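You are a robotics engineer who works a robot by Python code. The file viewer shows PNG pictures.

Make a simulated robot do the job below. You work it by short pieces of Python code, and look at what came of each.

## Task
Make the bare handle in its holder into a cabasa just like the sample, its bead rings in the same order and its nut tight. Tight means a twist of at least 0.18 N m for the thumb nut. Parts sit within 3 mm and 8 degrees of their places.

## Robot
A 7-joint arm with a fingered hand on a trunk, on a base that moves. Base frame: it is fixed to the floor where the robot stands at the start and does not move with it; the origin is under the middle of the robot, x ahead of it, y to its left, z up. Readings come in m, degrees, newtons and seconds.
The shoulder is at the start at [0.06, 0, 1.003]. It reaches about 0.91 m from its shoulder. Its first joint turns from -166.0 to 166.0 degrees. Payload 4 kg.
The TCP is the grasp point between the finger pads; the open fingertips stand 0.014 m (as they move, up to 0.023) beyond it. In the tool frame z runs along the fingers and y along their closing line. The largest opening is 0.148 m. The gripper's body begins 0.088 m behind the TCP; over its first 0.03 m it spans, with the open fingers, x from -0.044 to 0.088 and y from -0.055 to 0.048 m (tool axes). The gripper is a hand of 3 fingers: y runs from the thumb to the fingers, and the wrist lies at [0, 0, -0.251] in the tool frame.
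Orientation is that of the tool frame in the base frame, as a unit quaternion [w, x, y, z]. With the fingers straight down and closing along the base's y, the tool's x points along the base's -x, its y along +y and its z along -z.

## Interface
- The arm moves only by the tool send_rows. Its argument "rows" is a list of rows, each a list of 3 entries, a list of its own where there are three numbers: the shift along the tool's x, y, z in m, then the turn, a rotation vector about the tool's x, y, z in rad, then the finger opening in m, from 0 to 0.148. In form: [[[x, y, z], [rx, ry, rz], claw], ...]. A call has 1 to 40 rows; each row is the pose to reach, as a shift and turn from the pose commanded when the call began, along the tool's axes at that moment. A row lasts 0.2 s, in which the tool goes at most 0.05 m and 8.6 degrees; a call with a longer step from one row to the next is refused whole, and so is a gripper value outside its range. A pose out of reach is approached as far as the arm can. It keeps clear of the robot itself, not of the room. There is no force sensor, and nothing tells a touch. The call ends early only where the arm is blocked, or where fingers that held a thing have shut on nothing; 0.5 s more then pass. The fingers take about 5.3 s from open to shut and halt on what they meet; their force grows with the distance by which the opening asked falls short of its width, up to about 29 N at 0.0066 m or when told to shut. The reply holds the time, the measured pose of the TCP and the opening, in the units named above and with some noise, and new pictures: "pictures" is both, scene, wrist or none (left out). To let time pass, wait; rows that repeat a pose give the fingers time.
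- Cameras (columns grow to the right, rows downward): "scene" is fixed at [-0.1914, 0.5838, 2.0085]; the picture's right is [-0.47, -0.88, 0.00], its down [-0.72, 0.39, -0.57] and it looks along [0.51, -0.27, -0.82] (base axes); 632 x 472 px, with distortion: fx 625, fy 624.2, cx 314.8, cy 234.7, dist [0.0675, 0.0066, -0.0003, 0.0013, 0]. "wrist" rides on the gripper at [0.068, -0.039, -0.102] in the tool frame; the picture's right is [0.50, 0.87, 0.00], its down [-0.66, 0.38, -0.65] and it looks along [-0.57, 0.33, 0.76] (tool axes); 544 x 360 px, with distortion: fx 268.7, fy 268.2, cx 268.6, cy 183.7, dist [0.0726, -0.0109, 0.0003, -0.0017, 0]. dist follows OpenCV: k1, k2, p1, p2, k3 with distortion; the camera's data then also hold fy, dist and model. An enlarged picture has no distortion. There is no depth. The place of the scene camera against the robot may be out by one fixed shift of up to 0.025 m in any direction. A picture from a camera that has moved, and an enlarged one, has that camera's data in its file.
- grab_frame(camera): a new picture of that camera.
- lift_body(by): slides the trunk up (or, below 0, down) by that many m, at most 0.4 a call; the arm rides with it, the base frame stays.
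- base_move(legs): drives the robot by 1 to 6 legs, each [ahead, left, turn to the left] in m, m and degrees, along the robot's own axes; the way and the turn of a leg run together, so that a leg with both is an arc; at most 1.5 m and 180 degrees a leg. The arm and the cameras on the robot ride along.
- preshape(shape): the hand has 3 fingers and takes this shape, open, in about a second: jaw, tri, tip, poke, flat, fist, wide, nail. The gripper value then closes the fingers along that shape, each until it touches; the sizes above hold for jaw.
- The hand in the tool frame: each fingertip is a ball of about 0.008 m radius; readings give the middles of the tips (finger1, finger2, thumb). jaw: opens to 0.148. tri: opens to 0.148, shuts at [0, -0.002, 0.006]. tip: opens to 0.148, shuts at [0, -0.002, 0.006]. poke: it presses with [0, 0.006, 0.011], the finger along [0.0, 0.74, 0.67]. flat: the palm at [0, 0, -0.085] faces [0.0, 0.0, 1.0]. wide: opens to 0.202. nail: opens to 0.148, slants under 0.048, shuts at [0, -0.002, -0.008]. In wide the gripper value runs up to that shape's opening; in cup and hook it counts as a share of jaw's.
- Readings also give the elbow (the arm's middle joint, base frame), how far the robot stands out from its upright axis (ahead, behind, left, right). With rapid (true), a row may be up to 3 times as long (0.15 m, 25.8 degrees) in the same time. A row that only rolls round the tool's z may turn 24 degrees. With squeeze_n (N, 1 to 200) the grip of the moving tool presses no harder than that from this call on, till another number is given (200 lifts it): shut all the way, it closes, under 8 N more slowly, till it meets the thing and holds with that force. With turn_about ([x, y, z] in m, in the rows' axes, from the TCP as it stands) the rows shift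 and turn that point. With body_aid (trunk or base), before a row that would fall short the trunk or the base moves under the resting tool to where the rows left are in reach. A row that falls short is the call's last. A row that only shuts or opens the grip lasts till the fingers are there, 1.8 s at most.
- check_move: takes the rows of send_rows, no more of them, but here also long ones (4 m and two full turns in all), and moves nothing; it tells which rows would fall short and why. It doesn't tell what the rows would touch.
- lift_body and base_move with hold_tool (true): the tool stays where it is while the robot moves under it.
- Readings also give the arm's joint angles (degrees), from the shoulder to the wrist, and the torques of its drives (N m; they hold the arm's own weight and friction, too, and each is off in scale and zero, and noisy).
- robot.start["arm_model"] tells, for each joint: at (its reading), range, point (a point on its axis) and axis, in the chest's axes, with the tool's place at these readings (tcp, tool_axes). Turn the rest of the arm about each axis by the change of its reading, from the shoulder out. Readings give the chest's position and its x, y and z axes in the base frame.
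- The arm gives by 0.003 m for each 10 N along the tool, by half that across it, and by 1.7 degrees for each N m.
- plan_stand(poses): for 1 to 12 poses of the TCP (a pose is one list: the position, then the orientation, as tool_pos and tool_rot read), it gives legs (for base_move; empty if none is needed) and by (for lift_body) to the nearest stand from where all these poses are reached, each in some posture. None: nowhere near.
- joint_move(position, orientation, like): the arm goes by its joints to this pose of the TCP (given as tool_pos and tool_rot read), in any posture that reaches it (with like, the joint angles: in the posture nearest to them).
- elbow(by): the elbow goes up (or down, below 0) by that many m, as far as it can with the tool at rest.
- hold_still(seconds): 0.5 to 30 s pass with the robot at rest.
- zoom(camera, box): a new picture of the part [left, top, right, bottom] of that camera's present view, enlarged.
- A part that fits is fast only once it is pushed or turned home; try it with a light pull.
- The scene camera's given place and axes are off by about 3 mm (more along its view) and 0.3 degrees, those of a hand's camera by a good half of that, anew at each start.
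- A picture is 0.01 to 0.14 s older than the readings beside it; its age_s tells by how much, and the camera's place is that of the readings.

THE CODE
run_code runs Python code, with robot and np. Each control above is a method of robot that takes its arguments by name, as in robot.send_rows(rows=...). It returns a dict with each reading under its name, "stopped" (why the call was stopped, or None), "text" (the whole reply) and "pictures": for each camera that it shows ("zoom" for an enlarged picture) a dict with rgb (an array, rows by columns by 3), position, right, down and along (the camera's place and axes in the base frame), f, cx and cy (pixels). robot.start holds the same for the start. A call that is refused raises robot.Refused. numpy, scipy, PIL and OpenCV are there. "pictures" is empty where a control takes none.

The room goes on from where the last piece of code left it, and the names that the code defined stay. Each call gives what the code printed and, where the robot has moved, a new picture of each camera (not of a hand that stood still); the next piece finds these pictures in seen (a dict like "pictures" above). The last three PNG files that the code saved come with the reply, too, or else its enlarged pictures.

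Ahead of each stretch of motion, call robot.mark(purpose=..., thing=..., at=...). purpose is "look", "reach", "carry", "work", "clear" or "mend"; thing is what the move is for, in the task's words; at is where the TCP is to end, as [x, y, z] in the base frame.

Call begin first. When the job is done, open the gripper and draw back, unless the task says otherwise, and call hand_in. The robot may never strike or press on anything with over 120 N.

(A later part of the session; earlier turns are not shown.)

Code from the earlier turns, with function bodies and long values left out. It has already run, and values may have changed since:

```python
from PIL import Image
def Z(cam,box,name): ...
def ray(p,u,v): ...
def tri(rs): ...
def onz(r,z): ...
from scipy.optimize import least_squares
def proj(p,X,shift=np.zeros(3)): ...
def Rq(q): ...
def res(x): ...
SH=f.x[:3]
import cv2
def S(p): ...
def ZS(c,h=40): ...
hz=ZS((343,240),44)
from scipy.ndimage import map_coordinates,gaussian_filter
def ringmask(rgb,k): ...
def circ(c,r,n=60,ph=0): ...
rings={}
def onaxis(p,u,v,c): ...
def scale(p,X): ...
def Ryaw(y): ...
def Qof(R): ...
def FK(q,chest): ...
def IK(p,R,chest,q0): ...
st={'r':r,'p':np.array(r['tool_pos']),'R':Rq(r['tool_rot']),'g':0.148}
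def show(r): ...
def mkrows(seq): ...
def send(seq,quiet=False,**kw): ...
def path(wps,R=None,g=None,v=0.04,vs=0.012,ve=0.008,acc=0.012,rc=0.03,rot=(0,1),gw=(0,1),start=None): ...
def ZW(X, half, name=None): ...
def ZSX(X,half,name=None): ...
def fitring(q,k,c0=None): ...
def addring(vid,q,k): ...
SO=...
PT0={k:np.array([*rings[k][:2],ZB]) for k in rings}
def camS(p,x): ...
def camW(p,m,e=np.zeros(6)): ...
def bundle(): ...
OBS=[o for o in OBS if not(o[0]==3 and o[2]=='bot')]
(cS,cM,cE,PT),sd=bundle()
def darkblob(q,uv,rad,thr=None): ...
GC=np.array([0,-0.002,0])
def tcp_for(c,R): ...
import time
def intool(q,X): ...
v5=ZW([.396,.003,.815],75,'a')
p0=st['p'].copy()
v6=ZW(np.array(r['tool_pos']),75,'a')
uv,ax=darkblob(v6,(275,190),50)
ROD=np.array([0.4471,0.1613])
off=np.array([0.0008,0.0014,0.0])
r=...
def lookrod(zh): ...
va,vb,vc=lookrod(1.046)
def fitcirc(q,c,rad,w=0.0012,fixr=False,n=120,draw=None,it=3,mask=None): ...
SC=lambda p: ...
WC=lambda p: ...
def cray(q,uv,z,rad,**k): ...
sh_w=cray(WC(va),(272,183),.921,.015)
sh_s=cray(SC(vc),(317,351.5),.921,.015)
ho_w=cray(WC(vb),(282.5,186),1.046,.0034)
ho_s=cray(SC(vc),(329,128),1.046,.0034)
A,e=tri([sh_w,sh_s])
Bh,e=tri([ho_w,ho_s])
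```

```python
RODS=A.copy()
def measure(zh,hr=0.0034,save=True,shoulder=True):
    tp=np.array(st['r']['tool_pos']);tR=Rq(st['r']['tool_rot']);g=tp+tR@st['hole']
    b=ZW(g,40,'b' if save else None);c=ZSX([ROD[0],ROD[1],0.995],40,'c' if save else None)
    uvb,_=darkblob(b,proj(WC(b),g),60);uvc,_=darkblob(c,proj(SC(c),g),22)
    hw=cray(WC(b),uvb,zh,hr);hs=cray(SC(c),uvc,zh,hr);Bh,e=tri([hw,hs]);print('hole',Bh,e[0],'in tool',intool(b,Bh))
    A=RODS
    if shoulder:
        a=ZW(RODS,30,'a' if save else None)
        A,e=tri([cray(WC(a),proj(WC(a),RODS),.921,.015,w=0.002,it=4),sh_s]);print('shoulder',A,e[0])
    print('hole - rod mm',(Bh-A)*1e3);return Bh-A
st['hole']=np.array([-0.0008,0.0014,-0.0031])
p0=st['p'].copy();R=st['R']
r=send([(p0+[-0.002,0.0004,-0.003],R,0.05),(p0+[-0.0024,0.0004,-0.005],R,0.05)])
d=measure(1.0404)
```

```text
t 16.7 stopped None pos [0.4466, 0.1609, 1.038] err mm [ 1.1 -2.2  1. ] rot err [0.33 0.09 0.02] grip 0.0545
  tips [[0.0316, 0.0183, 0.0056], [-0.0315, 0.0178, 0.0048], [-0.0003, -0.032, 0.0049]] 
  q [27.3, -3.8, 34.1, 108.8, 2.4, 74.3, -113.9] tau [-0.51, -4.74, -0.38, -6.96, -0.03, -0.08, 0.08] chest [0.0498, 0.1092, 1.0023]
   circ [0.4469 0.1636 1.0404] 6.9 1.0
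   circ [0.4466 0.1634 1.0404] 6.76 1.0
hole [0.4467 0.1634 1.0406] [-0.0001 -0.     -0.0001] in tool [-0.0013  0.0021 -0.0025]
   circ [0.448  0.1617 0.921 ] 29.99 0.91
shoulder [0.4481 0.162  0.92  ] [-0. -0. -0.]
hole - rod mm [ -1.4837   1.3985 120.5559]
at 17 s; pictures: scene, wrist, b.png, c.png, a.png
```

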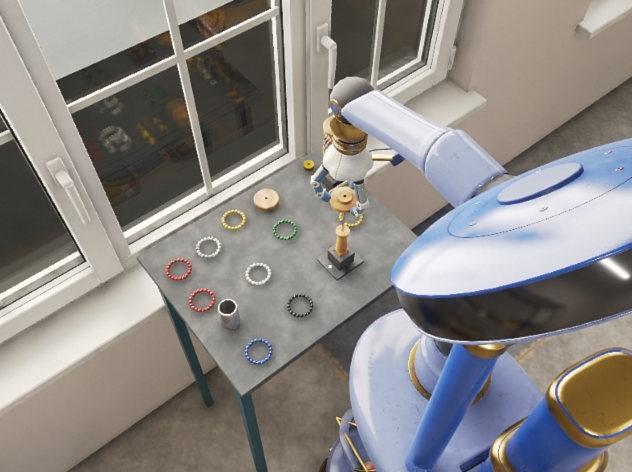

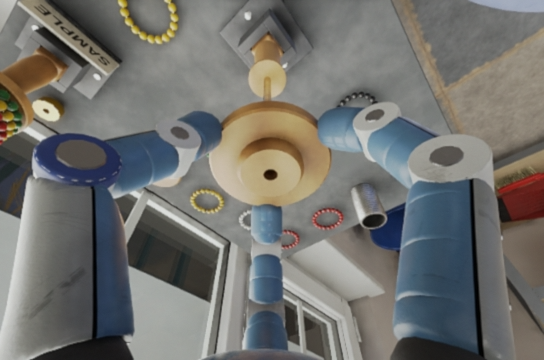

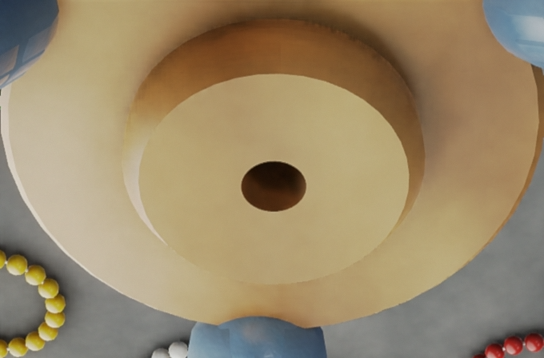

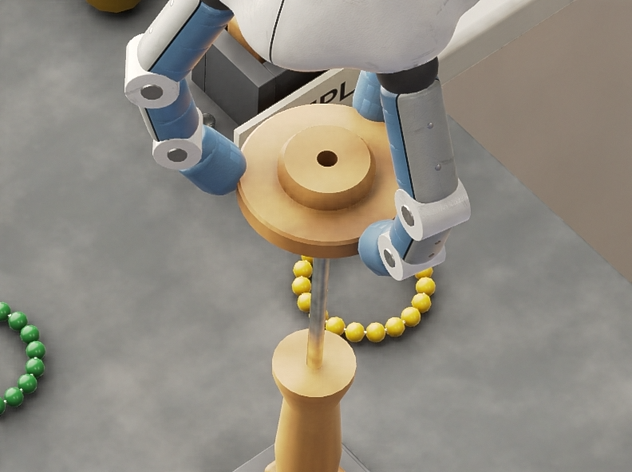

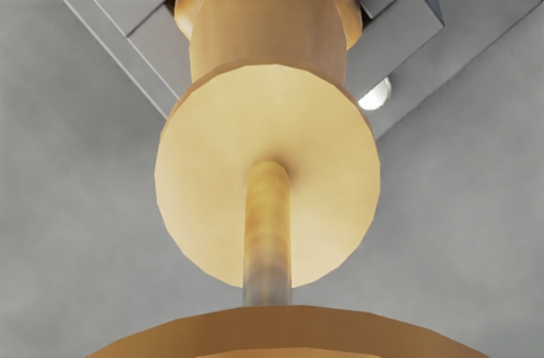

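```python
time.sleep(0.4)
d=measure(1.0404,save=False)
Image.fromarray(np.zeros((8,8,3),np.uint8)).save('a.png')
```

```text
circ [0.4469 0.1636 1.0404] 6.9 1.0
   circ [0.4466 0.1634 1.0404] 6.76 1.0
hole [0.4467 0.1634 1.0405] [-0.0001 -0.     -0.0001] in tool [-0.0013  0.0021 -0.0025]
   circ [0.448  0.1617 0.921 ] 29.99 0.91
shoulder [0.4481 0.162  0.92  ] [-0. -0. -0.]
hole - rod mm [ -1.4831   1.4    120.5571]
at 17 s; pictures: a.png
```

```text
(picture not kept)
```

```python
p0=st['p'].copy()
r=send([(p0+[0.0009,-0.0009,-0.002],R,0.05)]);time.sleep(0.2)
d=measure(1.0385,save=False)
Image.fromarray(np.zeros((8,8,3),np.uint8)).save('a.png')
```

```text
t 17.2 stopped None pos [0.4475, 0.1606, 1.0349] err mm [ 1.1 -1.6 -0.1] rot err [0.33 0.09 0.02] grip 0.0531
  tips [[0.0308, 0.0175, 0.0054], [-0.0315, 0.0178, 0.0048], [0.0001, -0.0323, 0.0057]] 
  q [27.2, -3.5, 34.1, 109.0, 2.3, 73.8, -113.8] tau [-0.13, -4.63, -0.08, -7.5, -0.04, -0.01, 0.05] chest [0.0499, 0.1092, 1.0023]
   circ [0.447  0.1605 1.0385] 6.76 1.0
   circ [0.4471 0.1635 1.0385] 6.69 1.0
hole [0.4483 0.1624 1.0361] [0.0003 0.0001 0.0002] in tool [-0.0016  0.0012 -0.0011]
   circ [0.4476 0.1601 0.921 ] 29.77 0.92
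shoulder [0.4485 0.1612 0.9185] [0.0004 0.0002 0.0002]
hole - rod mm [ -0.1925   1.1859 117.5416]
at 17 s; pictures: scene, wrist, a.png
```

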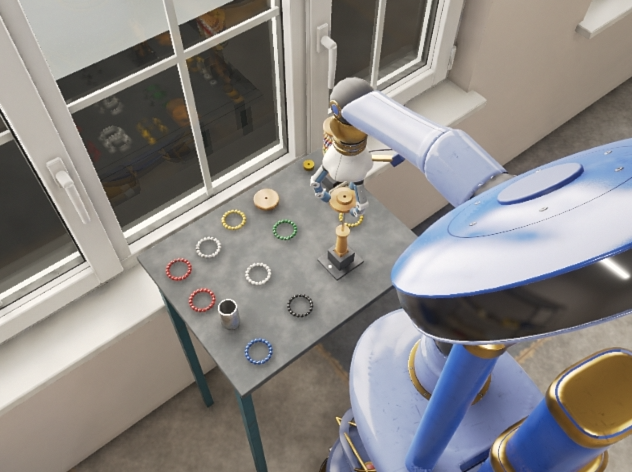

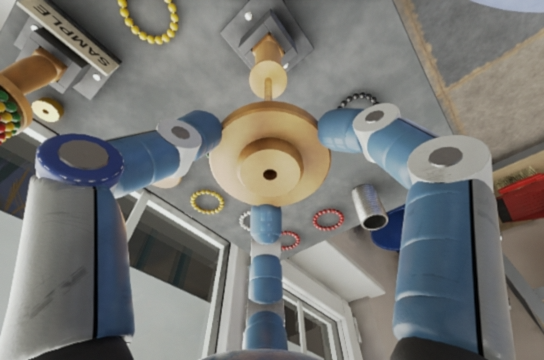

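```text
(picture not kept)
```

```python
def lateral(hw,hs,Aw):
    ns=np.array([-hs[1][1],hs[1][0]]);ns/=np.linalg.norm(ns);nw=np.array([-hw[1][1],hw[1][0]]);nw/=np.linalg.norm(nw)
    es=ns@(hs[0][:2]-RODS[:2]);ew=nw@(hw[0][:2]-Aw[:2])
    d=np.linalg.solve(np.array([ns,nw]),[es,ew]);X=RODS[:2]+d
    t=(X-hs[0][:2])@hs[1][:2]/(hs[1][:2]@hs[1][:2]);return np.array([d[0],d[1],hs[0][2]+t*hs[1][2]])
def measure(zh,hr=0.0034,save=True,shoulder=True):
    time.sleep(0.15)
    tp=np.array(st['r']['tool_pos']);tR=Rq(st['r']['tool_rot']);g=tp+tR@st['hole']
    b=ZW(g,40,'b');c=ZSX([ROD[0],ROD[1],0.995],40,'c' if save else None)
    uvb,_=darkblob(b,proj(WC(b),g),60);uvc,_=darkblob(c,proj(SC(c),g),22)
    hw=cray(WC(b),uvb,zh,hr);hs=cray(SC(c),uvc,zh,hr)
    print('hole dir in tool',(tR.T@hw[1])/(tR.T@hw[1])[2]*100)
    A=RODS
    if shoulder:
        a=ZW(RODS,30);A=onz(cray(WC(a),proj(WC(a),RODS),.921,.015,w=0.002,it=4),.921)
    d=lateral(hw,hs,A);print('hole - rod mm',d[:2]*1e3,'z',d[2]);return d
p0=st['p'].copy()
measure(1.0375,save=False)
r=send([(p0+[0.0002,-0.0009,-0.0005],R,0.05),(p0+[0.0002,-0.0009,-0.003],R,0.05),(p0+[0.0002,-0.0009,-0.0055],R,0.05)])
d=measure(1.032)
```

```text
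circ [0.4474 0.1612 1.0375] 6.83 1.0
   circ [0.4477 0.1631 1.0375] 6.69 1.0
hole dir in tool [-69.5239  40.7885 100.    ]
   circ [0.4476 0.1601 0.921 ] 29.77 0.9
hole - rod mm [-0.2666  0.945 ] z 1.037940472427433
t 18.2 stopped None pos [0.4475, 0.1591, 1.0293] err mm [ 0.9 -2.2 -0.2] rot err [0.33 0.09 0.02] grip 0.0531
  tips [[0.0308, 0.0175, 0.0054], [-0.0315, 0.0178, 0.0048], [0.0001, -0.0323, 0.0057]] 
  q [27.2, -3.5, 34.0, 110.1, 2.2, 72.8, -114.0] tau [0.16, -5.12, -0.51, -7.19, 0.05, -0.05, 0.01] chest [0.0499, 0.1092, 1.0023]
   circ [0.4472 0.1609 1.032 ] 6.83 1.0
   circ [0.4471 0.1616 1.032 ] 6.71 1.0
hole dir in tool [-69.4208  40.4534 100.    ]
   circ [0.4479 0.1613 0.921 ] 29.83 0.86
hole - rod mm [-0.7675 -0.6008] z 1.0322187073267821
at 18 s; pictures: scene, wrist, b.png, c.png
```

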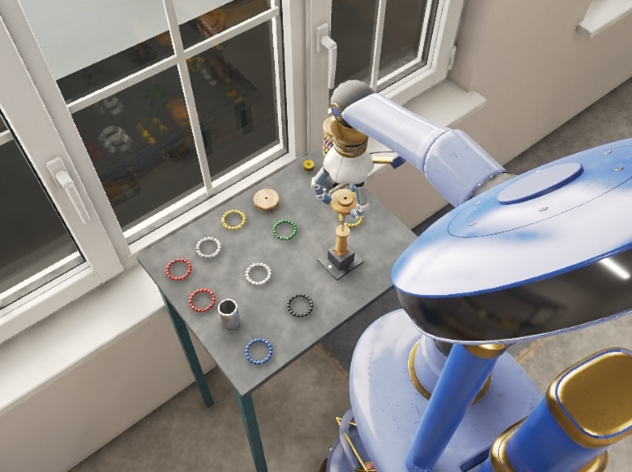

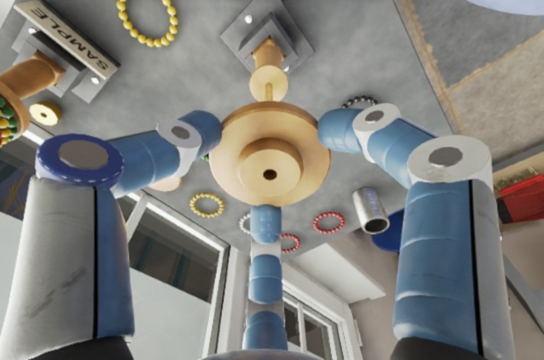

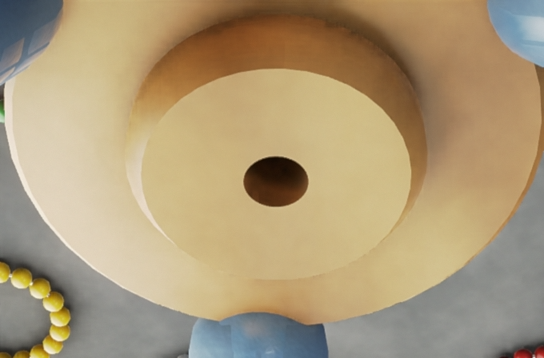

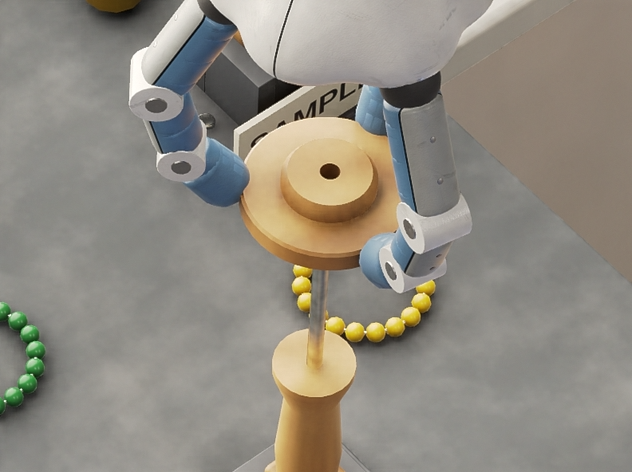

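```python
p0=st['p'].copy()
r=send([(p0+[0.0004,0.0003,-z],R,0.05) for z in (0.003,0.008,0.014,0.020)])
ZSX([ROD[0],ROD[1],0.995],40,'c');
```

```text
t 19.4 stopped None pos [0.4461, 0.1615, 1.0096] err mm [-0.9 -0.1  0.1] rot err [0.33 0.09 0.02] grip 0.0531
  tips [[0.0312, 0.0185, 0.0049], [-0.0315, 0.0178, 0.0048], [0.0001, -0.0323, 0.0057]] 
  q [26.7, -2.6, 34.2, 112.8, 1.7, 69.3, -113.2] tau [0.0, -5.36, -0.21, -7.49, 0.0, 0.02, -0.02] chest [0.0498, 0.1092, 1.0023]
at 19 s; pictures: scene, wrist, c.png
```

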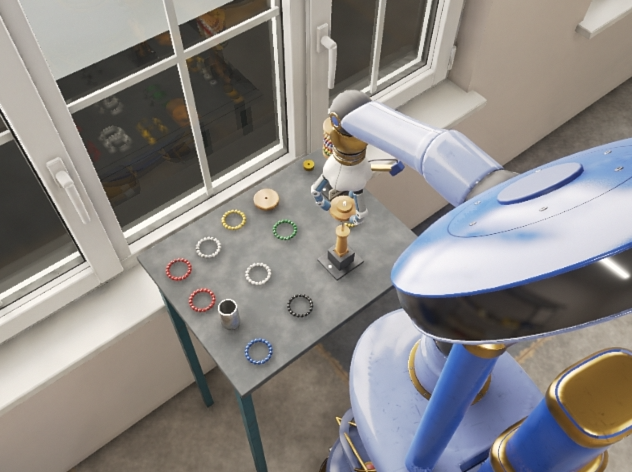

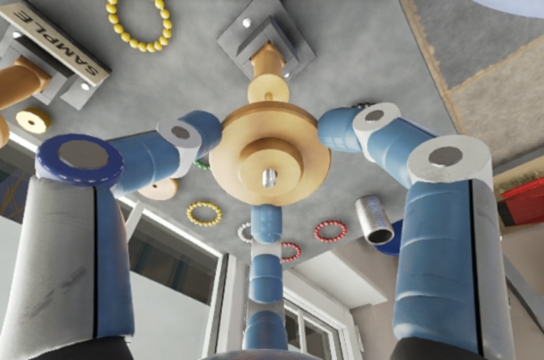

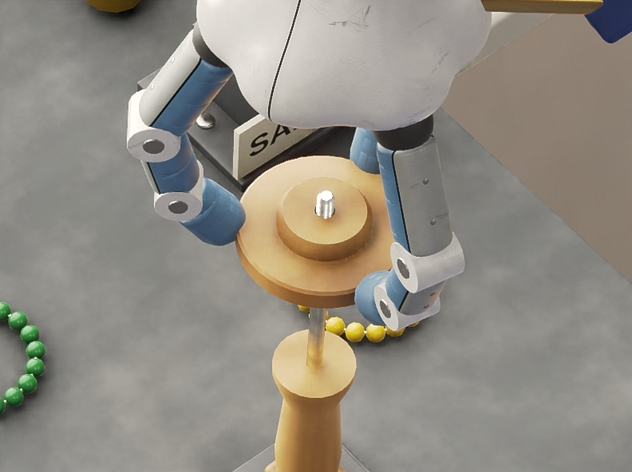

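```python
p0=st['p'].copy();RODCMD=p0[:2].copy();print(RODCMD)
r=send(path([p0+[0.0003,0,-0.0715]],v=0.02,vs=0.006,ve=0.003,acc=0.005))
c=ZSX([ROD[0],ROD[1],0.96],40,'c');
```

```text
[0.447  0.1616]
t 21.0 stopped None pos [0.4486, 0.1603, 0.9362] err mm [ 1.3 -1.3 -1.8] rot err [0.33 0.09 0.02] grip 0.0531
  tips [[0.0312, 0.0185, 0.0049], [-0.0315, 0.0178, 0.0048], [0.0001, -0.0323, 0.0057]] 
  q [25.1, 3.3, 34.5, 121.1, -2.0, 56.2, -109.5] tau [-0.2, -6.35, 0.23, -6.32, 0.03, -0.1, -0.01] chest [0.0499, 0.1092, 1.0023]
at 21 s; pictures: scene, wrist, c.png
```

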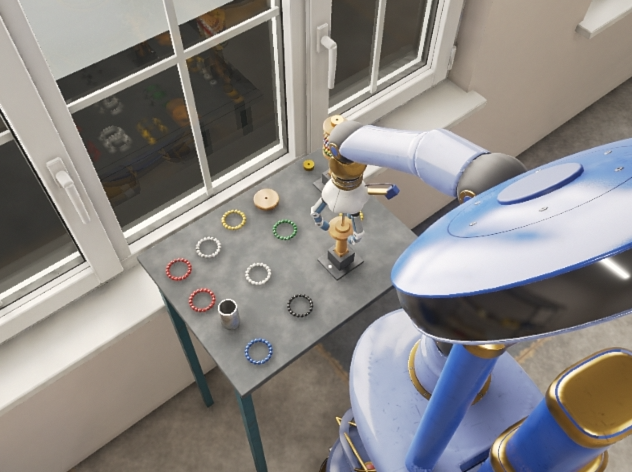

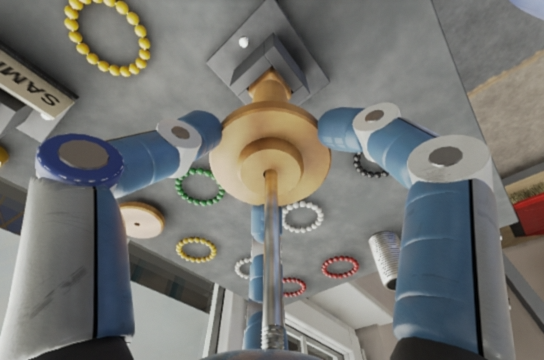

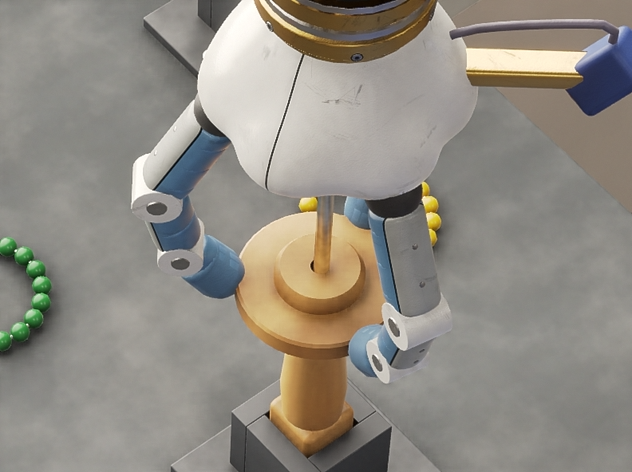

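```python
ZT=0.8008;ZB=ZT+0.0039
for k in ('yelA','green','yelB','redA'):addring(5,ZW([*PT[k][:2],ZB],45 if k=='yelA' else 30),k)
def bundle():
    names=list(PT0);vids=sorted({o[0] for o in OBS})
    def un(x):
        return x[:6],x[6:12],{v:x[12+6*i:18+6*i] for i,v in enumerate(vids)},{k:x[12+6*len(vids)+3*i:15+6*len(vids)+3*i] for i,k in enumerate(names)}
    def res(x):
        s,m,E,P=un(x);r=[s[:3]/.015,s[3:]/.004,m[:3]/.0015,m[3:]/.0025]
        for v in vids:r+=[E[v][:3]/.0007,E[v][3:]/.002]
        for p,k,uv in SO:r.append((proj(camS(p,s),P[k])-uv)/p['f']/.00015)
        for v,p,k,uv in OBS:r.append((proj(camW(p,m,E[v]),P[k])-uv)/p['f']/.0008)
        zs_=np.array([P[k][2] for k in rings]);r.append((zs_-zs_.mean())/.00005);r.append((P['sh']-P['tip'])[:2]/.0002);r.append([(zs_.mean()-ZB)/.0007])
        return np.concatenate(r)
    x0=np.concatenate([SH,np.zeros(9+6*len(vids))]+[PT0[k] for k in names])
    f=least_squares(res,x0,x_scale=1e-3);sd=np.sqrt(np.diag(np.linalg.inv(f.jac.T@f.jac)))
    print('chi2',2*f.cost,len(f.fun)-len(x0));return un(f.x),un(sd)
(cS2,cM2,cE2,PT2),sd=bundle();print(cS2,cM2)
for k in PT2:print(k,PT2[k],np.round((PT2[k]-PT[k])*1e3,1))
uz=ZS((229,314),22)
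U=camS(uz,cS2);cu,ru,ok=fitcirc(U,onz(ray(U,304,163),.866),.0167,w=0.001);print('tube',cu,ru,ok)
robot.mark(purpose='clear',thing='lower wooden disc',at=[0.447,0.161,1.05])
r=send([(st['p'],R,0.072)],quiet=True)
robot.mark(purpose='reach',thing='steel tube',at=[float(cu[0]),float(cu[1]),0.858])
p0=st['p'].copy()
r=send(path([[p0[0],p0[1],1.075],[cu[0],cu[1]-0.06,1.04],[cu[0],cu[1],0.97],[cu[0],cu[1],0.895]],g=0.06,rc=[0.03,0.06,0.04]))
time.sleep(0.15);vt=ZW(cu,70,'a');c=ZSX([ROD[0],ROD[1],0.96],40,'c');
```

```text
5 yelA [-1.9  1.5] 24.01 -0.81
5 green [-1.7  0.4] 24.11 -0.57
5 yelB [-3.2 -1.1] 24.41 -0.8
5 redA [-1.2 -2.4] 24.38 -0.81
chi2 33.089535404300705 48
[-0.0011 -0.0073 -0.005   0.0012  0.0065 -0.0001] [ 0.0006  0.0001 -0.0016  0.0007 -0.0016 -0.0003]
green [0.5825 0.2348 0.8044] [ 0.  -0.6  1.5]
yelA [0.5412 0.0796 0.8044] [-0.1 -0.3  1.5]
yelB [0.6657 0.3283 0.8044] [-0.1 -0.7  1.5]
whiteB [0.6227 0.4121 0.8044] [-0.1 -0.8  1.5]
whiteA [0.5044 0.3415 0.8044] [ 0.  -0.7  1.5]
redB [0.5982 0.4934 0.8044] [-0.1 -0.9  1.5]
redA [0.5006 0.4775 0.8044] [-0.1 -0.9  1.5]
blue [0.3341 0.4209 0.8044] [ 0.2 -0.8  1.5]
black [0.3862 0.2969 0.8044] [ 0.1 -0.7  1.5]
bot [0.4116 0.0512 0.8183] [ 0.1 -0.3  1.6]
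sh [0.4473 0.1619 0.922 ] [-0.1 -0.4  1.6]
tip [0.4473 0.162  1.0209] [-0.1 -0.4  1.5]
tube [0.4258 0.4435 0.866 ] 0.016737261051205963 1.0
t 25.8 stopped None pos [0.4264, 0.4421, 0.8928] err mm [ 0.6 -1.4 -2.2] rot err [0.22 0.06 0.02] grip 0.0583
  tips [[0.0324, 0.0195, 0.0063], [-0.0327, 0.0196, 0.0064], [0.0001, -0.0385, 0.0066]] 
  q [-11.5, 31.2, 46.6, 100.2, -25.7, 59.7, -52.8] tau [0.16, -11.07, 3.85, -5.77, 0.03, -0.05, 0.02] chest [0.0498, 0.1093, 1.0024]
at 26 s; pictures: scene, wrist, a.png, c.png
```

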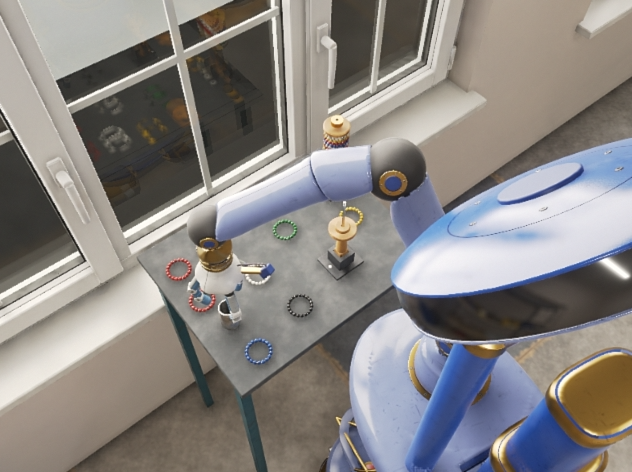

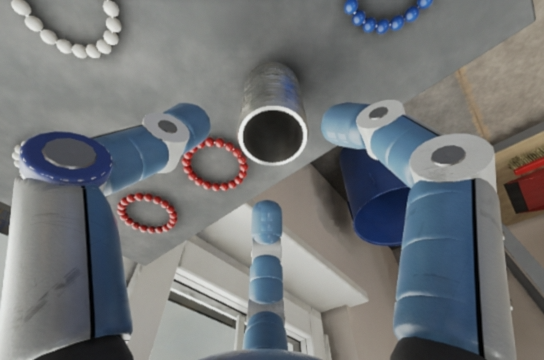

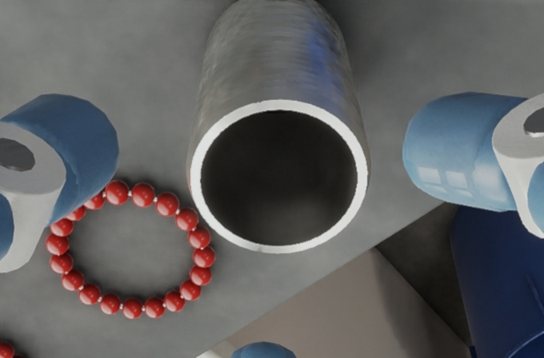

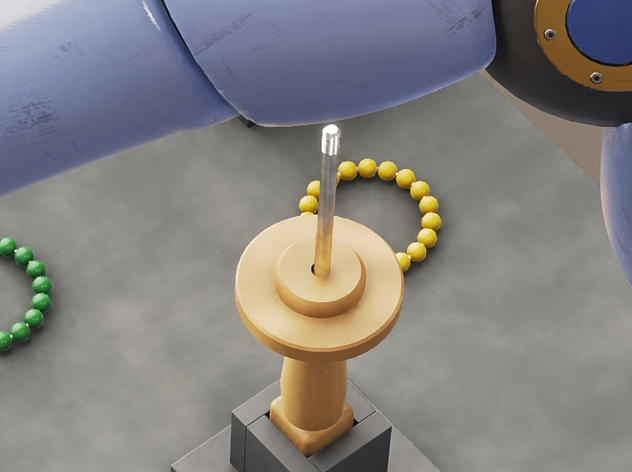

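```python
print(r['elbow'])
cS,cM,PT=cS2,cM2,PT2
sh_s=cray(SC(vc),(317,351.5),.922,.015);RODS=onz(sh_s,.922);print('RODS',RODS)
cd,rd,ok=fitcirc(SC(c),onz(ray(SC(c),320,269),.940),.0144,w=.001);print('disc boss',cd,rd,ok)
q=WC(vt);ct_,rt,ok=fitcirc(q,onz(ray(q,278,177),.866),.0167,w=.001);print(ct_,rt,ok,intool(vt,ct_))
d=vt['tR']@(intool(vt,ct_)-GC);d[2]=0;print(d)
assert np.linalg.norm(d)<0.006
p0=st['p'].copy()
seq=path([p0+d+[0,0,-0.012],p0+d+[0,0,-0.040]],g=0.055,v=0.02,ve=0.005,acc=0.008,rc=0.01)
r=send(seq+[(seq[-1][0],R,0.03)],squeeze_n=12)
vt2=ZW(cu,80,'a');q=WC(vt2);ct_,rt,ok=fitcirc(q,ct_,.0167,w=.002,it=4);print(ct_,rt,ok,intool(vt2,ct_))
```

```text
[0.2985, 0.1742, 1.2784]
   circ [0.4478 0.1617 0.922 ] 30.06 0.95
RODS [0.4478 0.1617 0.922 ]
disc boss [0.4477 0.1624 0.94  ] 0.014291598163580672 0.9714285714285714
[0.4256 0.4457 0.866 ] 0.01700023170896163 1.0 [-0.0011  0.0034  0.0268]
[-0.0018  0.0053  0.    ]
t 27.7 stopped None pos [0.4234, 0.4468, 0.8541] err mm [-0.7 -2.  -0.9] rot err [0.22 0.06 0.02] grip 0.039
  tips [[0.0227, 0.015, 0.0053], [-0.0208, 0.0125, 0.0041], [0.0008, -0.026, 0.0052]] 
  q [-14.2, 34.7, 44.0, 102.1, -28.8, 54.8, -49.9] tau [0.01, -11.74, 3.78, -6.23, 0.0, 0.06, 0.04] chest [0.0498, 0.1093, 1.0024]
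[0.4258 0.4478 0.866 ] 0.017134773796710048 1.0 [-0.0026 -0.0003 -0.0119]
at 28 s; pictures: scene, wrist, a.png
```

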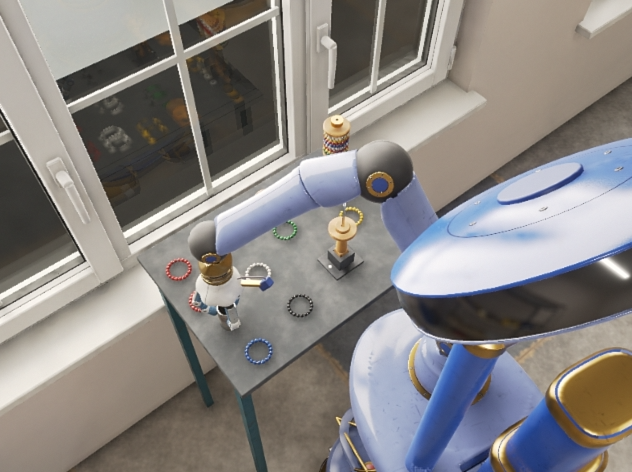

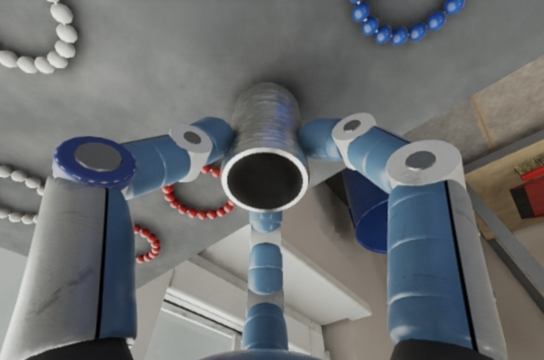

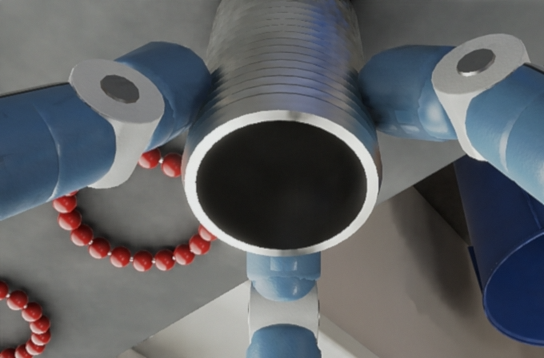

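```python
robot.mark(purpose='carry',thing='steel tube',at=[0.447,0.163,0.984])
p0=st['p'].copy();T_=np.array([0.4465,0.1647])
r=send(path([[p0[0],p0[1],0.96],[0.44,0.26,1.115],[*T_,1.115],[*T_,1.001]],rc=[0.06,0.05,0.022],vs=0.006,ve=0.005,acc=0.008))
time.sleep(0.15)
va=ZW([.447,.162,.94],45,'a');vb=ZW([.447,.162,1.014],55,'b');c=ZSX([ROD[0],ROD[1],0.975],40,'c');
```

```text
t 31.7 stopped None pos [0.4467, 0.1634, 1.0014] err mm [ 0.2 -1.3  0.4] rot err [0.33 0.09 0.02] grip 0.0388
  tips [[0.023, 0.013, 0.0054], [-0.02, 0.0115, 0.004], [0.0008, -0.026, 0.0052]] 
  q [25.8, -2.0, 34.1, 113.9, 1.4, 67.8, -112.2] tau [-0.18, -5.41, 0.02, -7.3, 0.03, -0.01, 0.03] chest [0.0498, 0.1092, 1.0024]
at 32 s; pictures: scene, wrist, a.png, b.png, c.png
```

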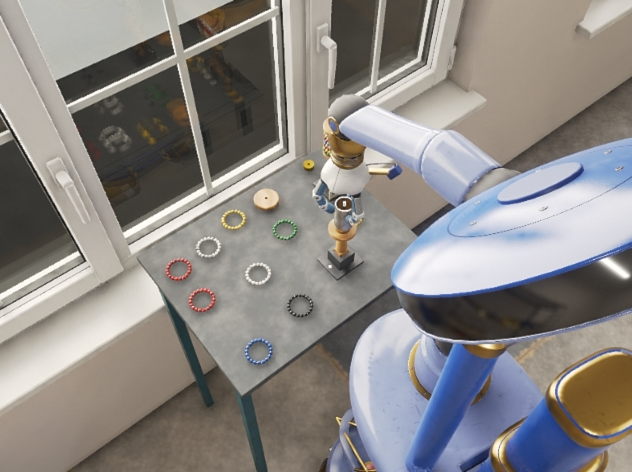

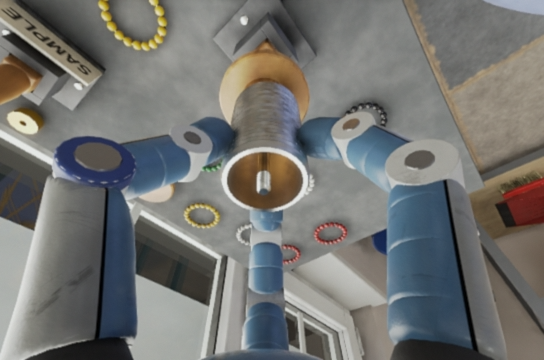

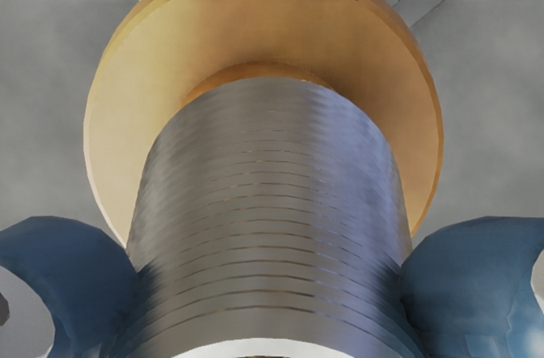

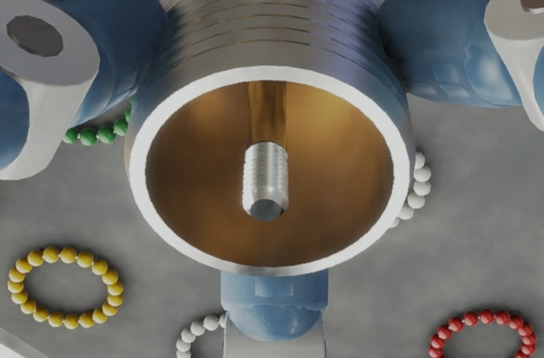

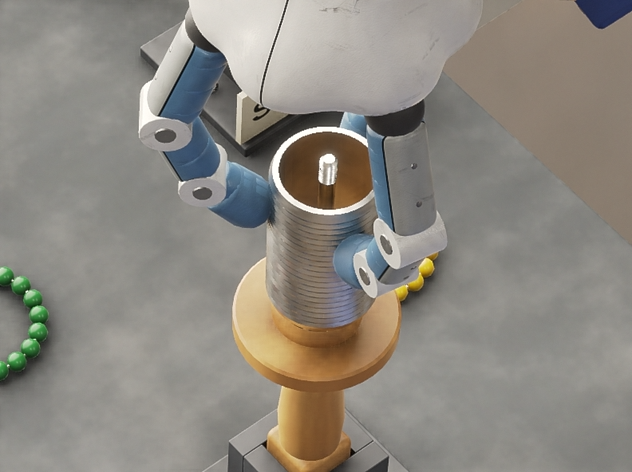

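```python
p0=st['p'].copy()
r=send([(p0+[0.0012,0,-z],R,0.03) for z in (0.003,0.008,0.012,0.016,0.019)]);time.sleep(0.15)
va=ZW([.447,.162,.94],45,'a');vb=ZW([.447,.162,1.0],55,'b');c=ZSX([ROD[0],ROD[1],0.975],40,'c');
```

```text
t 33.0 stopped None pos [0.4476, 0.1629, 0.9851] err mm [-0.1 -1.8  3.1] rot err [ 0.25 -0.05  0.02] grip 0.0391
  tips [[0.0231, 0.0125, 0.005], [-0.0203, 0.011, 0.0042], [0.0008, -0.026, 0.0052]] 
  q [25.5, -0.8, 34.1, 115.8, 0.7, 64.7, -111.7] tau [0.08, -4.04, -0.16, -5.15, -0.06, -0.13, 0.0] chest [0.0494, 0.1092, 1.0026]
at 33 s; pictures: scene, wrist, a.png, b.png, c.png
```

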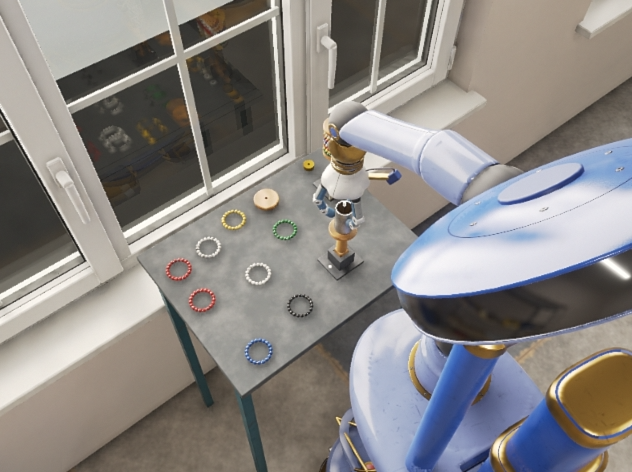

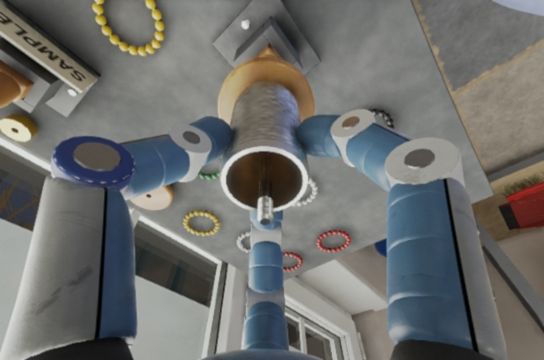

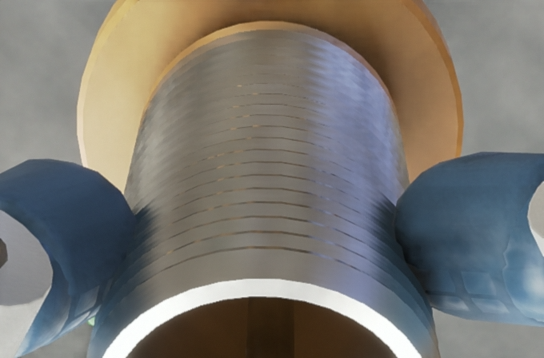

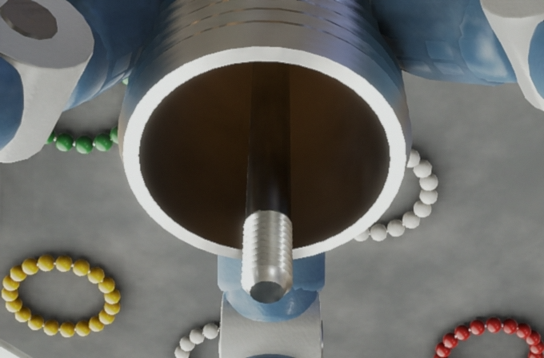

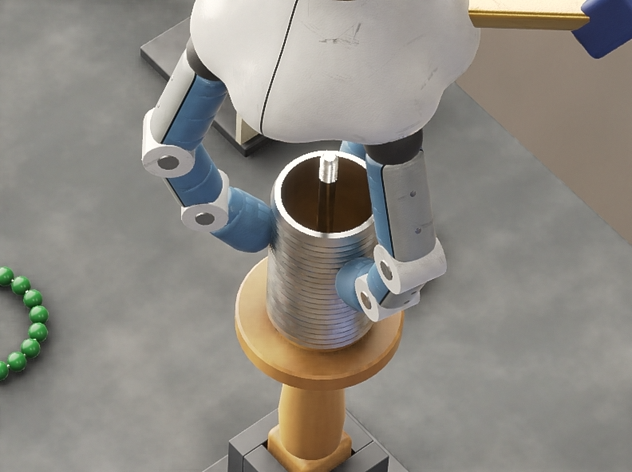

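```python
print(fitcirc(SC(c),onz(ray(SC(c),325,192),.9995),.0167,w=.001))
robot.mark(purpose='clear',thing='steel tube',at=[0.447,0.163,1.05])
r=send([(st['p']+[0,0,0.002],R,0.036),(st['p']+[0,0,0.002],R,0.056)],quiet=True)
off=np.array([0.0,0.0015,0.0])
def goring(k,via=None):
    t=tcp_for([*PT[k][:2],0.815],st['R'])
    robot.mark(purpose='reach',thing=NAME[k]+' bead ring',at=list(map(float,t)))
    t=t+off;p0=st['p'].copy();u=(t-p0)[:2];L=np.linalg.norm(u);u/=L
    if L>0.2: w=[[p0[0],p0[1],1.065],[*(p0[:2]+u*0.12),1.065],[t[0],t[1],0.93],[t[0],t[1],0.838]];rc=[0.025,0.05,0.06]
    else: w=[[p0[0],p0[1],1.065],[t[0],t[1],1.065],[t[0],t[1],0.838]];rc=[0.025,0.035]
    r=send(path(w,g=0.075,rc=rc,gw=(0,0.5)));return seering(k)
def seering(k):
    time.sleep(0.15);q0=ZW([*PT[k][:2],ZB],75,'a');q=WC(q0)
    c,rad,sc=fitring(q,k,np.array([*PT[k][:2],ZB]));e=intool(q0,c);d=q0['tR']@(e-GC)
    print(k,'seen',c,'vs map',np.round((c-PT[k])*1e3,1),'rad',round(rad,2),'score',round(sc,2),'to go',d);return d
NAME={'green':'green','yelA':'yellow','yelB':'yellow','redA':'red','redB':'red','whiteA':'white','whiteB':'white','blue':'blue'}
d=goring('green')
c=ZSX([ROD[0],ROD[1],0.975],40,'c');
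```

```text
(array([0.4499, 0.1613, 0.9995]), np.float64(0.016997806768507553), 0.6065573770491803)
t 37.6 stopped None pos [0.5802, 0.2343, 0.8378] err mm [-1.3 -3.8 -0.2] rot err [0.33 0.09 0.02] grip 0.0745
  tips [[0.0387, 0.022, 0.0056], [-0.0385, 0.0217, 0.0054], [-0.0007, -0.0447, 0.0063]] 
  q [10.1, 37.4, 34.6, 96.6, -25.0, 53.9, -86.1] tau [0.14, -12.73, 3.42, -5.65, 0.03, 0.0, 0.02] chest [0.0498, 0.1092, 1.0028]
green seen [0.5814 0.2361 0.8047] vs map [-1.2  1.3  0.3] rad 25.0 score -0.73 to go [ 0.0002  0.0035 -0.0331]
at 38 s; pictures: scene, wrist, a.png, c.png
```

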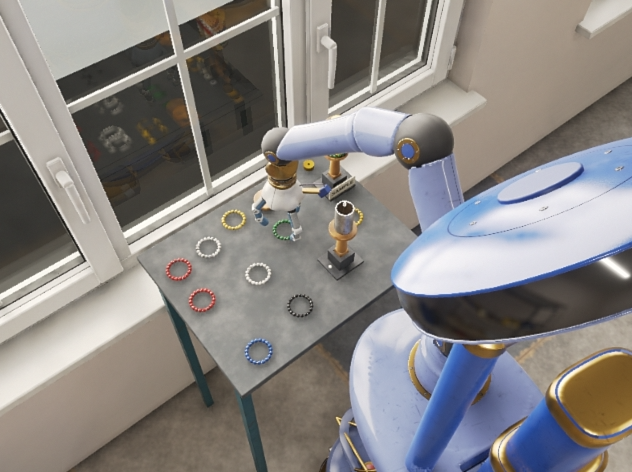

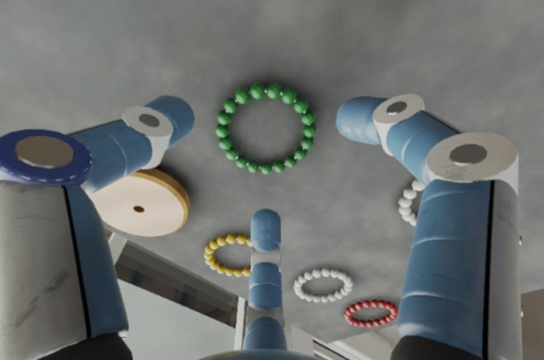

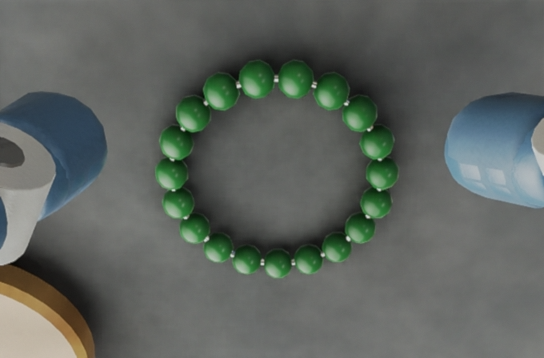

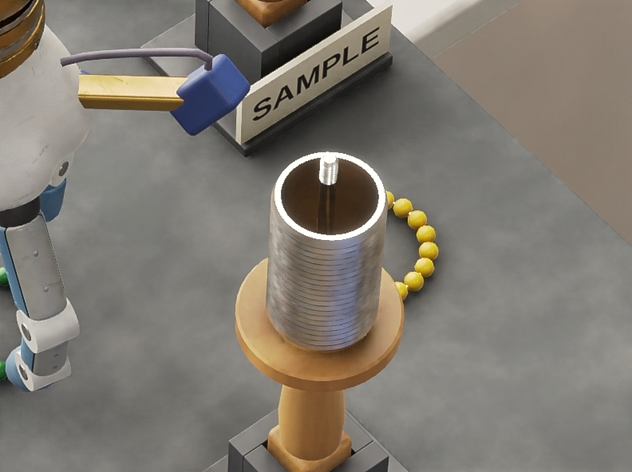

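```python
def tubetop(c,z=0.9995):
    q=SC(c);cc,rr,ok=fitcirc(q,onz(ray(q,330,195),z) if 'TUBE' not in globals() else TUBE,.0167,w=.0012);print('tube top',cc,rr,ok,'vs rod mm',(cc-RODS)[:2]*1e3);return cc
TUBE=tubetop(c)
print('disc',fitcirc(SC(c),onz(ray(SC(c),319.5,310),.932),.029,w=.0006))
def grabring(d,z=0.8148):
    p0=st['p'].copy();R=st['R'];t=np.array([p0[0]+d[0],p0[1]+d[1],z])
    seq=[(t+[0,0,0.013],R,0.072),(t+[0,0,0.005],R,0.069),(t+[0,0,0.001],R,0.066),(t,R,0.066),(t,R,0.046)]
    return send(seq,squeeze_n=8)
r=grabring(d*0.85)
robot.mark(purpose='carry',thing='green bead ring',at=[0.447,0.162,0.947])
r=send(path([st['p']+[0,0,0.03]],v=0.012,vs=0.004,acc=0.004))
time.sleep(0.15);v7=ZW(np.array(r['tool_pos'])-[0,0,0.01],75,'a')
```

```text
tube top [0.4475 0.1605 0.9995] 0.016651966981208677 0.9830508474576272 vs rod mm [-0.2921 -1.2071]
disc (array([0.4481, 0.1609, 0.932 ]), np.float64(0.029023752055478816), 0.9523809523809523)
t 39.5 stopped None pos [0.5815, 0.239, 0.8146] err mm [-0.2 -2.1 -0.2] rot err [0.22 0.06 0.02] grip 0.0516
  tips [[0.0294, 0.0177, 0.0071], [-0.0278, 0.0156, 0.0055], [-0.0005, -0.033, 0.0062]] 
  q [8.7, 39.8, 33.3, 97.0, -26.5, 51.2, -84.6] tau [0.07, -11.49, 3.17, -5.01, 0.07, -0.07, -0.03] chest [0.0497, 0.1092, 1.0028]
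t 40.6 stopped stopped in row 4: the held thing left the tool; the commanded pose is now the measured one pos [0.5814, 0.2398, 0.8443] err mm [-0.3 -1.3 -0.5] rot err [ 0.25 -0.05  0.02] grip 0.0458
  tips [[0.0262, 0.0148, 0.0062], [-0.0275, 0.0142, 0.0063], [0.0001, -0.0309, 0.0065]] 
  q [9.7, 37.0, 34.7, 95.9, -24.6, 54.7, -85.9] tau [-0.34, -11.94, 3.12, -6.25, -0.04, 0.12, 0.0] chest [0.0497, 0.1092, 1.0028]
time: 40.6
tool_pos: [0.5814, 0.2398, 0.8443]
tool_rot: [0.001, -0.259, 0.966, 0.002]
grip_width: 0.0458
shape: jaw
fingertips: [[0.0262, 0.0148, 0.0062], [-0.0275, 0.0142, 0.0063], [0.0001, -0.0309, 0.0065]]
joint angles: [9.7, 37.0, 34.7, 95.9, -24.6, 54.7, -85.9]
joint torques: [-0.34, -11.94, 3.12, -6.25, -0.04, 0.12, 0.0]
elbow: [0.3381, 0.0937, 1.2563]
joints allow a turn about the tool's z of: [320.0, -110.0]
trunk travel left (down, up): [-0.438, 0.152]
robot x, y, heading: [0.0557, 0.1076, 0.0]
stands out: [0.586, 0.336, 0.336, 0.31]
chest position: [0.0497, 0.1092, 1.0028]
chest axes: [[1.0, 0.0, 0.0001], [0.0, 1.0, -0.0001], [-0.0001, 0.0001, 1.0]]
stopped in row 4: the held thing left the tool; the commanded pose is now the measured one
at 41 s; pictures: scene, wrist, a.png
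```

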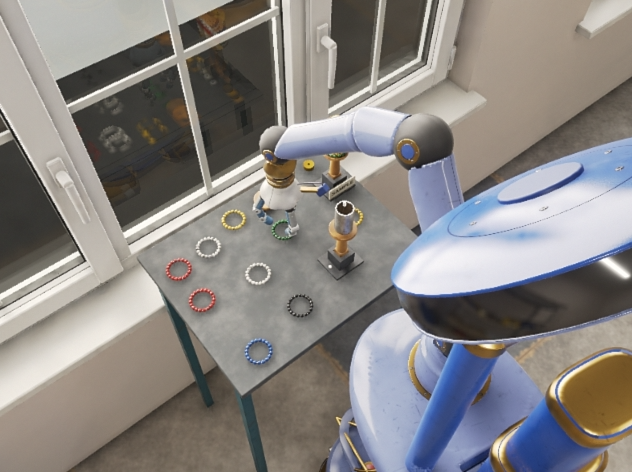

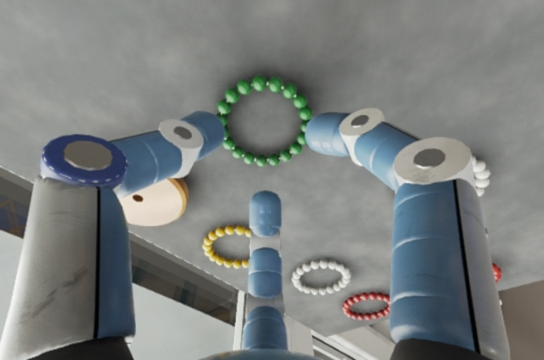

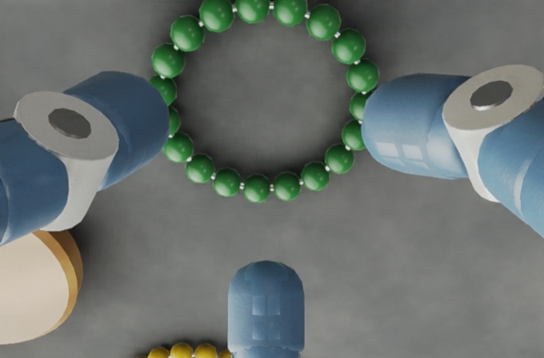

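```python
def resync(r):
    st.update(r=r,p=np.array(r['tool_pos']),R=Ryaw(np.degrees(np.arctan2(-Rq(r['tool_rot'])[1,0],-Rq(r['tool_rot'])[0,0]))))
    st['R']=Rq(r['tool_rot'])
resync(r);R=Ryaw(30)
robot.mark(purpose='mend',thing='green bead ring',at=[0.581,0.239,0.81])
r=robot.preshape(shape='nail');st['r']=r;st['g']=0.148;show(r)
r=send([(st['p'],R,0.105),(st['p'],R,0.066)],squeeze_n=8)
time.sleep(0.15);f1=ZSX(np.array(r['tool_pos'])+[0,0,0.02],32,'a')
```

```text
t 41.5 stopped None pos [0.5817, 0.24, 0.8446] err mm [0.3 0.2 0.3] rot err [0.08 0.14 0.  ] grip 0.139
  tips [[0.0699, 0.0407, 0.0061], [-0.0702, 0.0402, 0.0066], [0.0, -0.0797, 0.0076]] 
  q [9.7, 37.0, 34.8, 95.8, -24.6, 54.9, -86.0] tau [-0.27, -12.25, 3.28, -6.26, -0.01, 0.03, 0.06] chest [0.0499, 0.1092, 1.0028]
t 43.9 stopped None pos [0.5816, 0.2399, 0.8445] err mm [0.2 0.1 0.2] rot err [0.22 0.06 0.02] grip 0.0664
  tips [[0.0345, 0.0214, 0.0025], [-0.0351, 0.0198, 0.0024], [0.0, -0.0411, 0.0037]] 
  q [9.7, 37.0, 34.8, 95.8, -24.6, 54.9, -86.0] tau [-0.19, -12.57, 3.18, -5.94, -0.03, 0.01, 0.04] chest [0.0499, 0.1092, 1.0028]
at 44 s; pictures: scene, wrist, a.png
```

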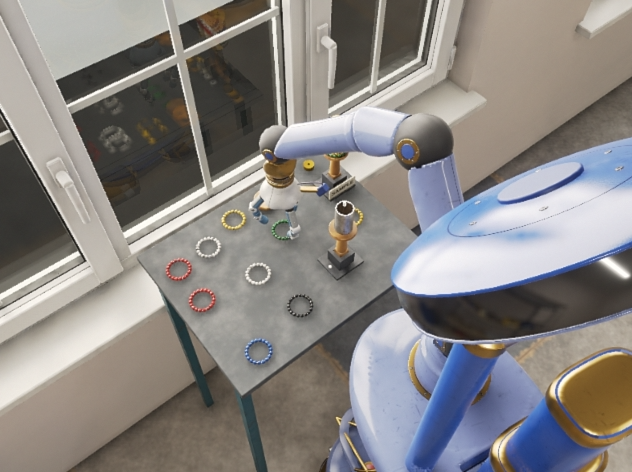

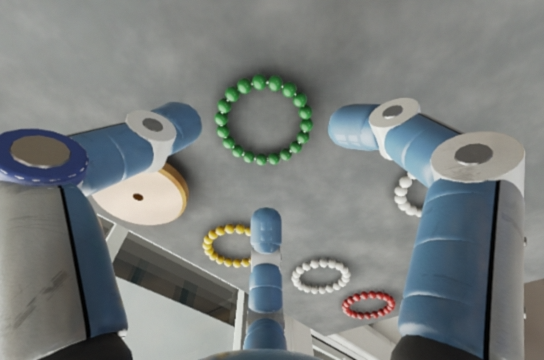

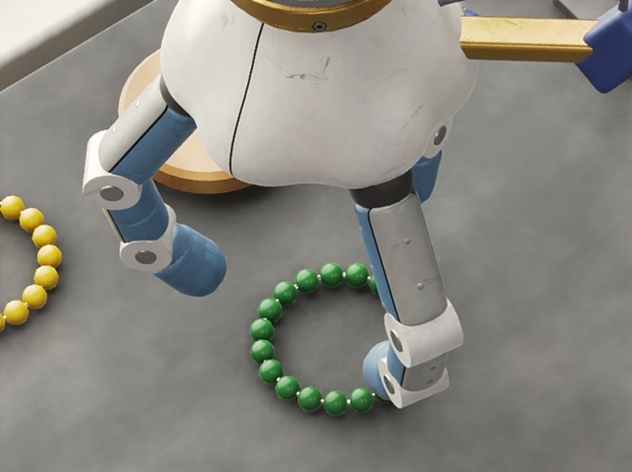

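```python
d=seering('green')
p0=st['p'].copy();t=np.array([p0[0]+d[0],p0[1]+d[1],0.811])
r=send([(t+[0,0,0.022],R,0.063),(t+[0,0,0.010],R,0.061),(t+[0,0,0.003],R,0.061),(t,R,0.061)])
time.sleep(0.15);v7=ZW([*PT['green'][:2],ZB],75,'a');f1=ZSX(np.array(r['tool_pos'])+[0,0,0.01],26,'b')
```

```text
green seen [0.5819 0.2373 0.8047] vs map [-0.7  2.5  0.3] rad 24.97 score -0.72 to go [-0.0007 -0.0008 -0.0398]
t 45.2 stopped None pos [0.5805, 0.239, 0.8127] err mm [-0.2  0.   1.7] rot err [0.22 0.06 0.02] grip 0.0612
  tips [[0.0323, 0.0198, -0.0006], [-0.0315, 0.0189, -0.0004], [-0.0001, -0.0375, 0.0]] 
  q [8.6, 39.8, 33.0, 97.4, -26.6, 50.7, -84.5] tau [0.08, -13.01, 3.58, -5.33, 0.01, -0.04, 0.04] chest [0.0498, 0.1092, 1.0028]
at 45 s; pictures: scene, wrist, a.png, b.png
```

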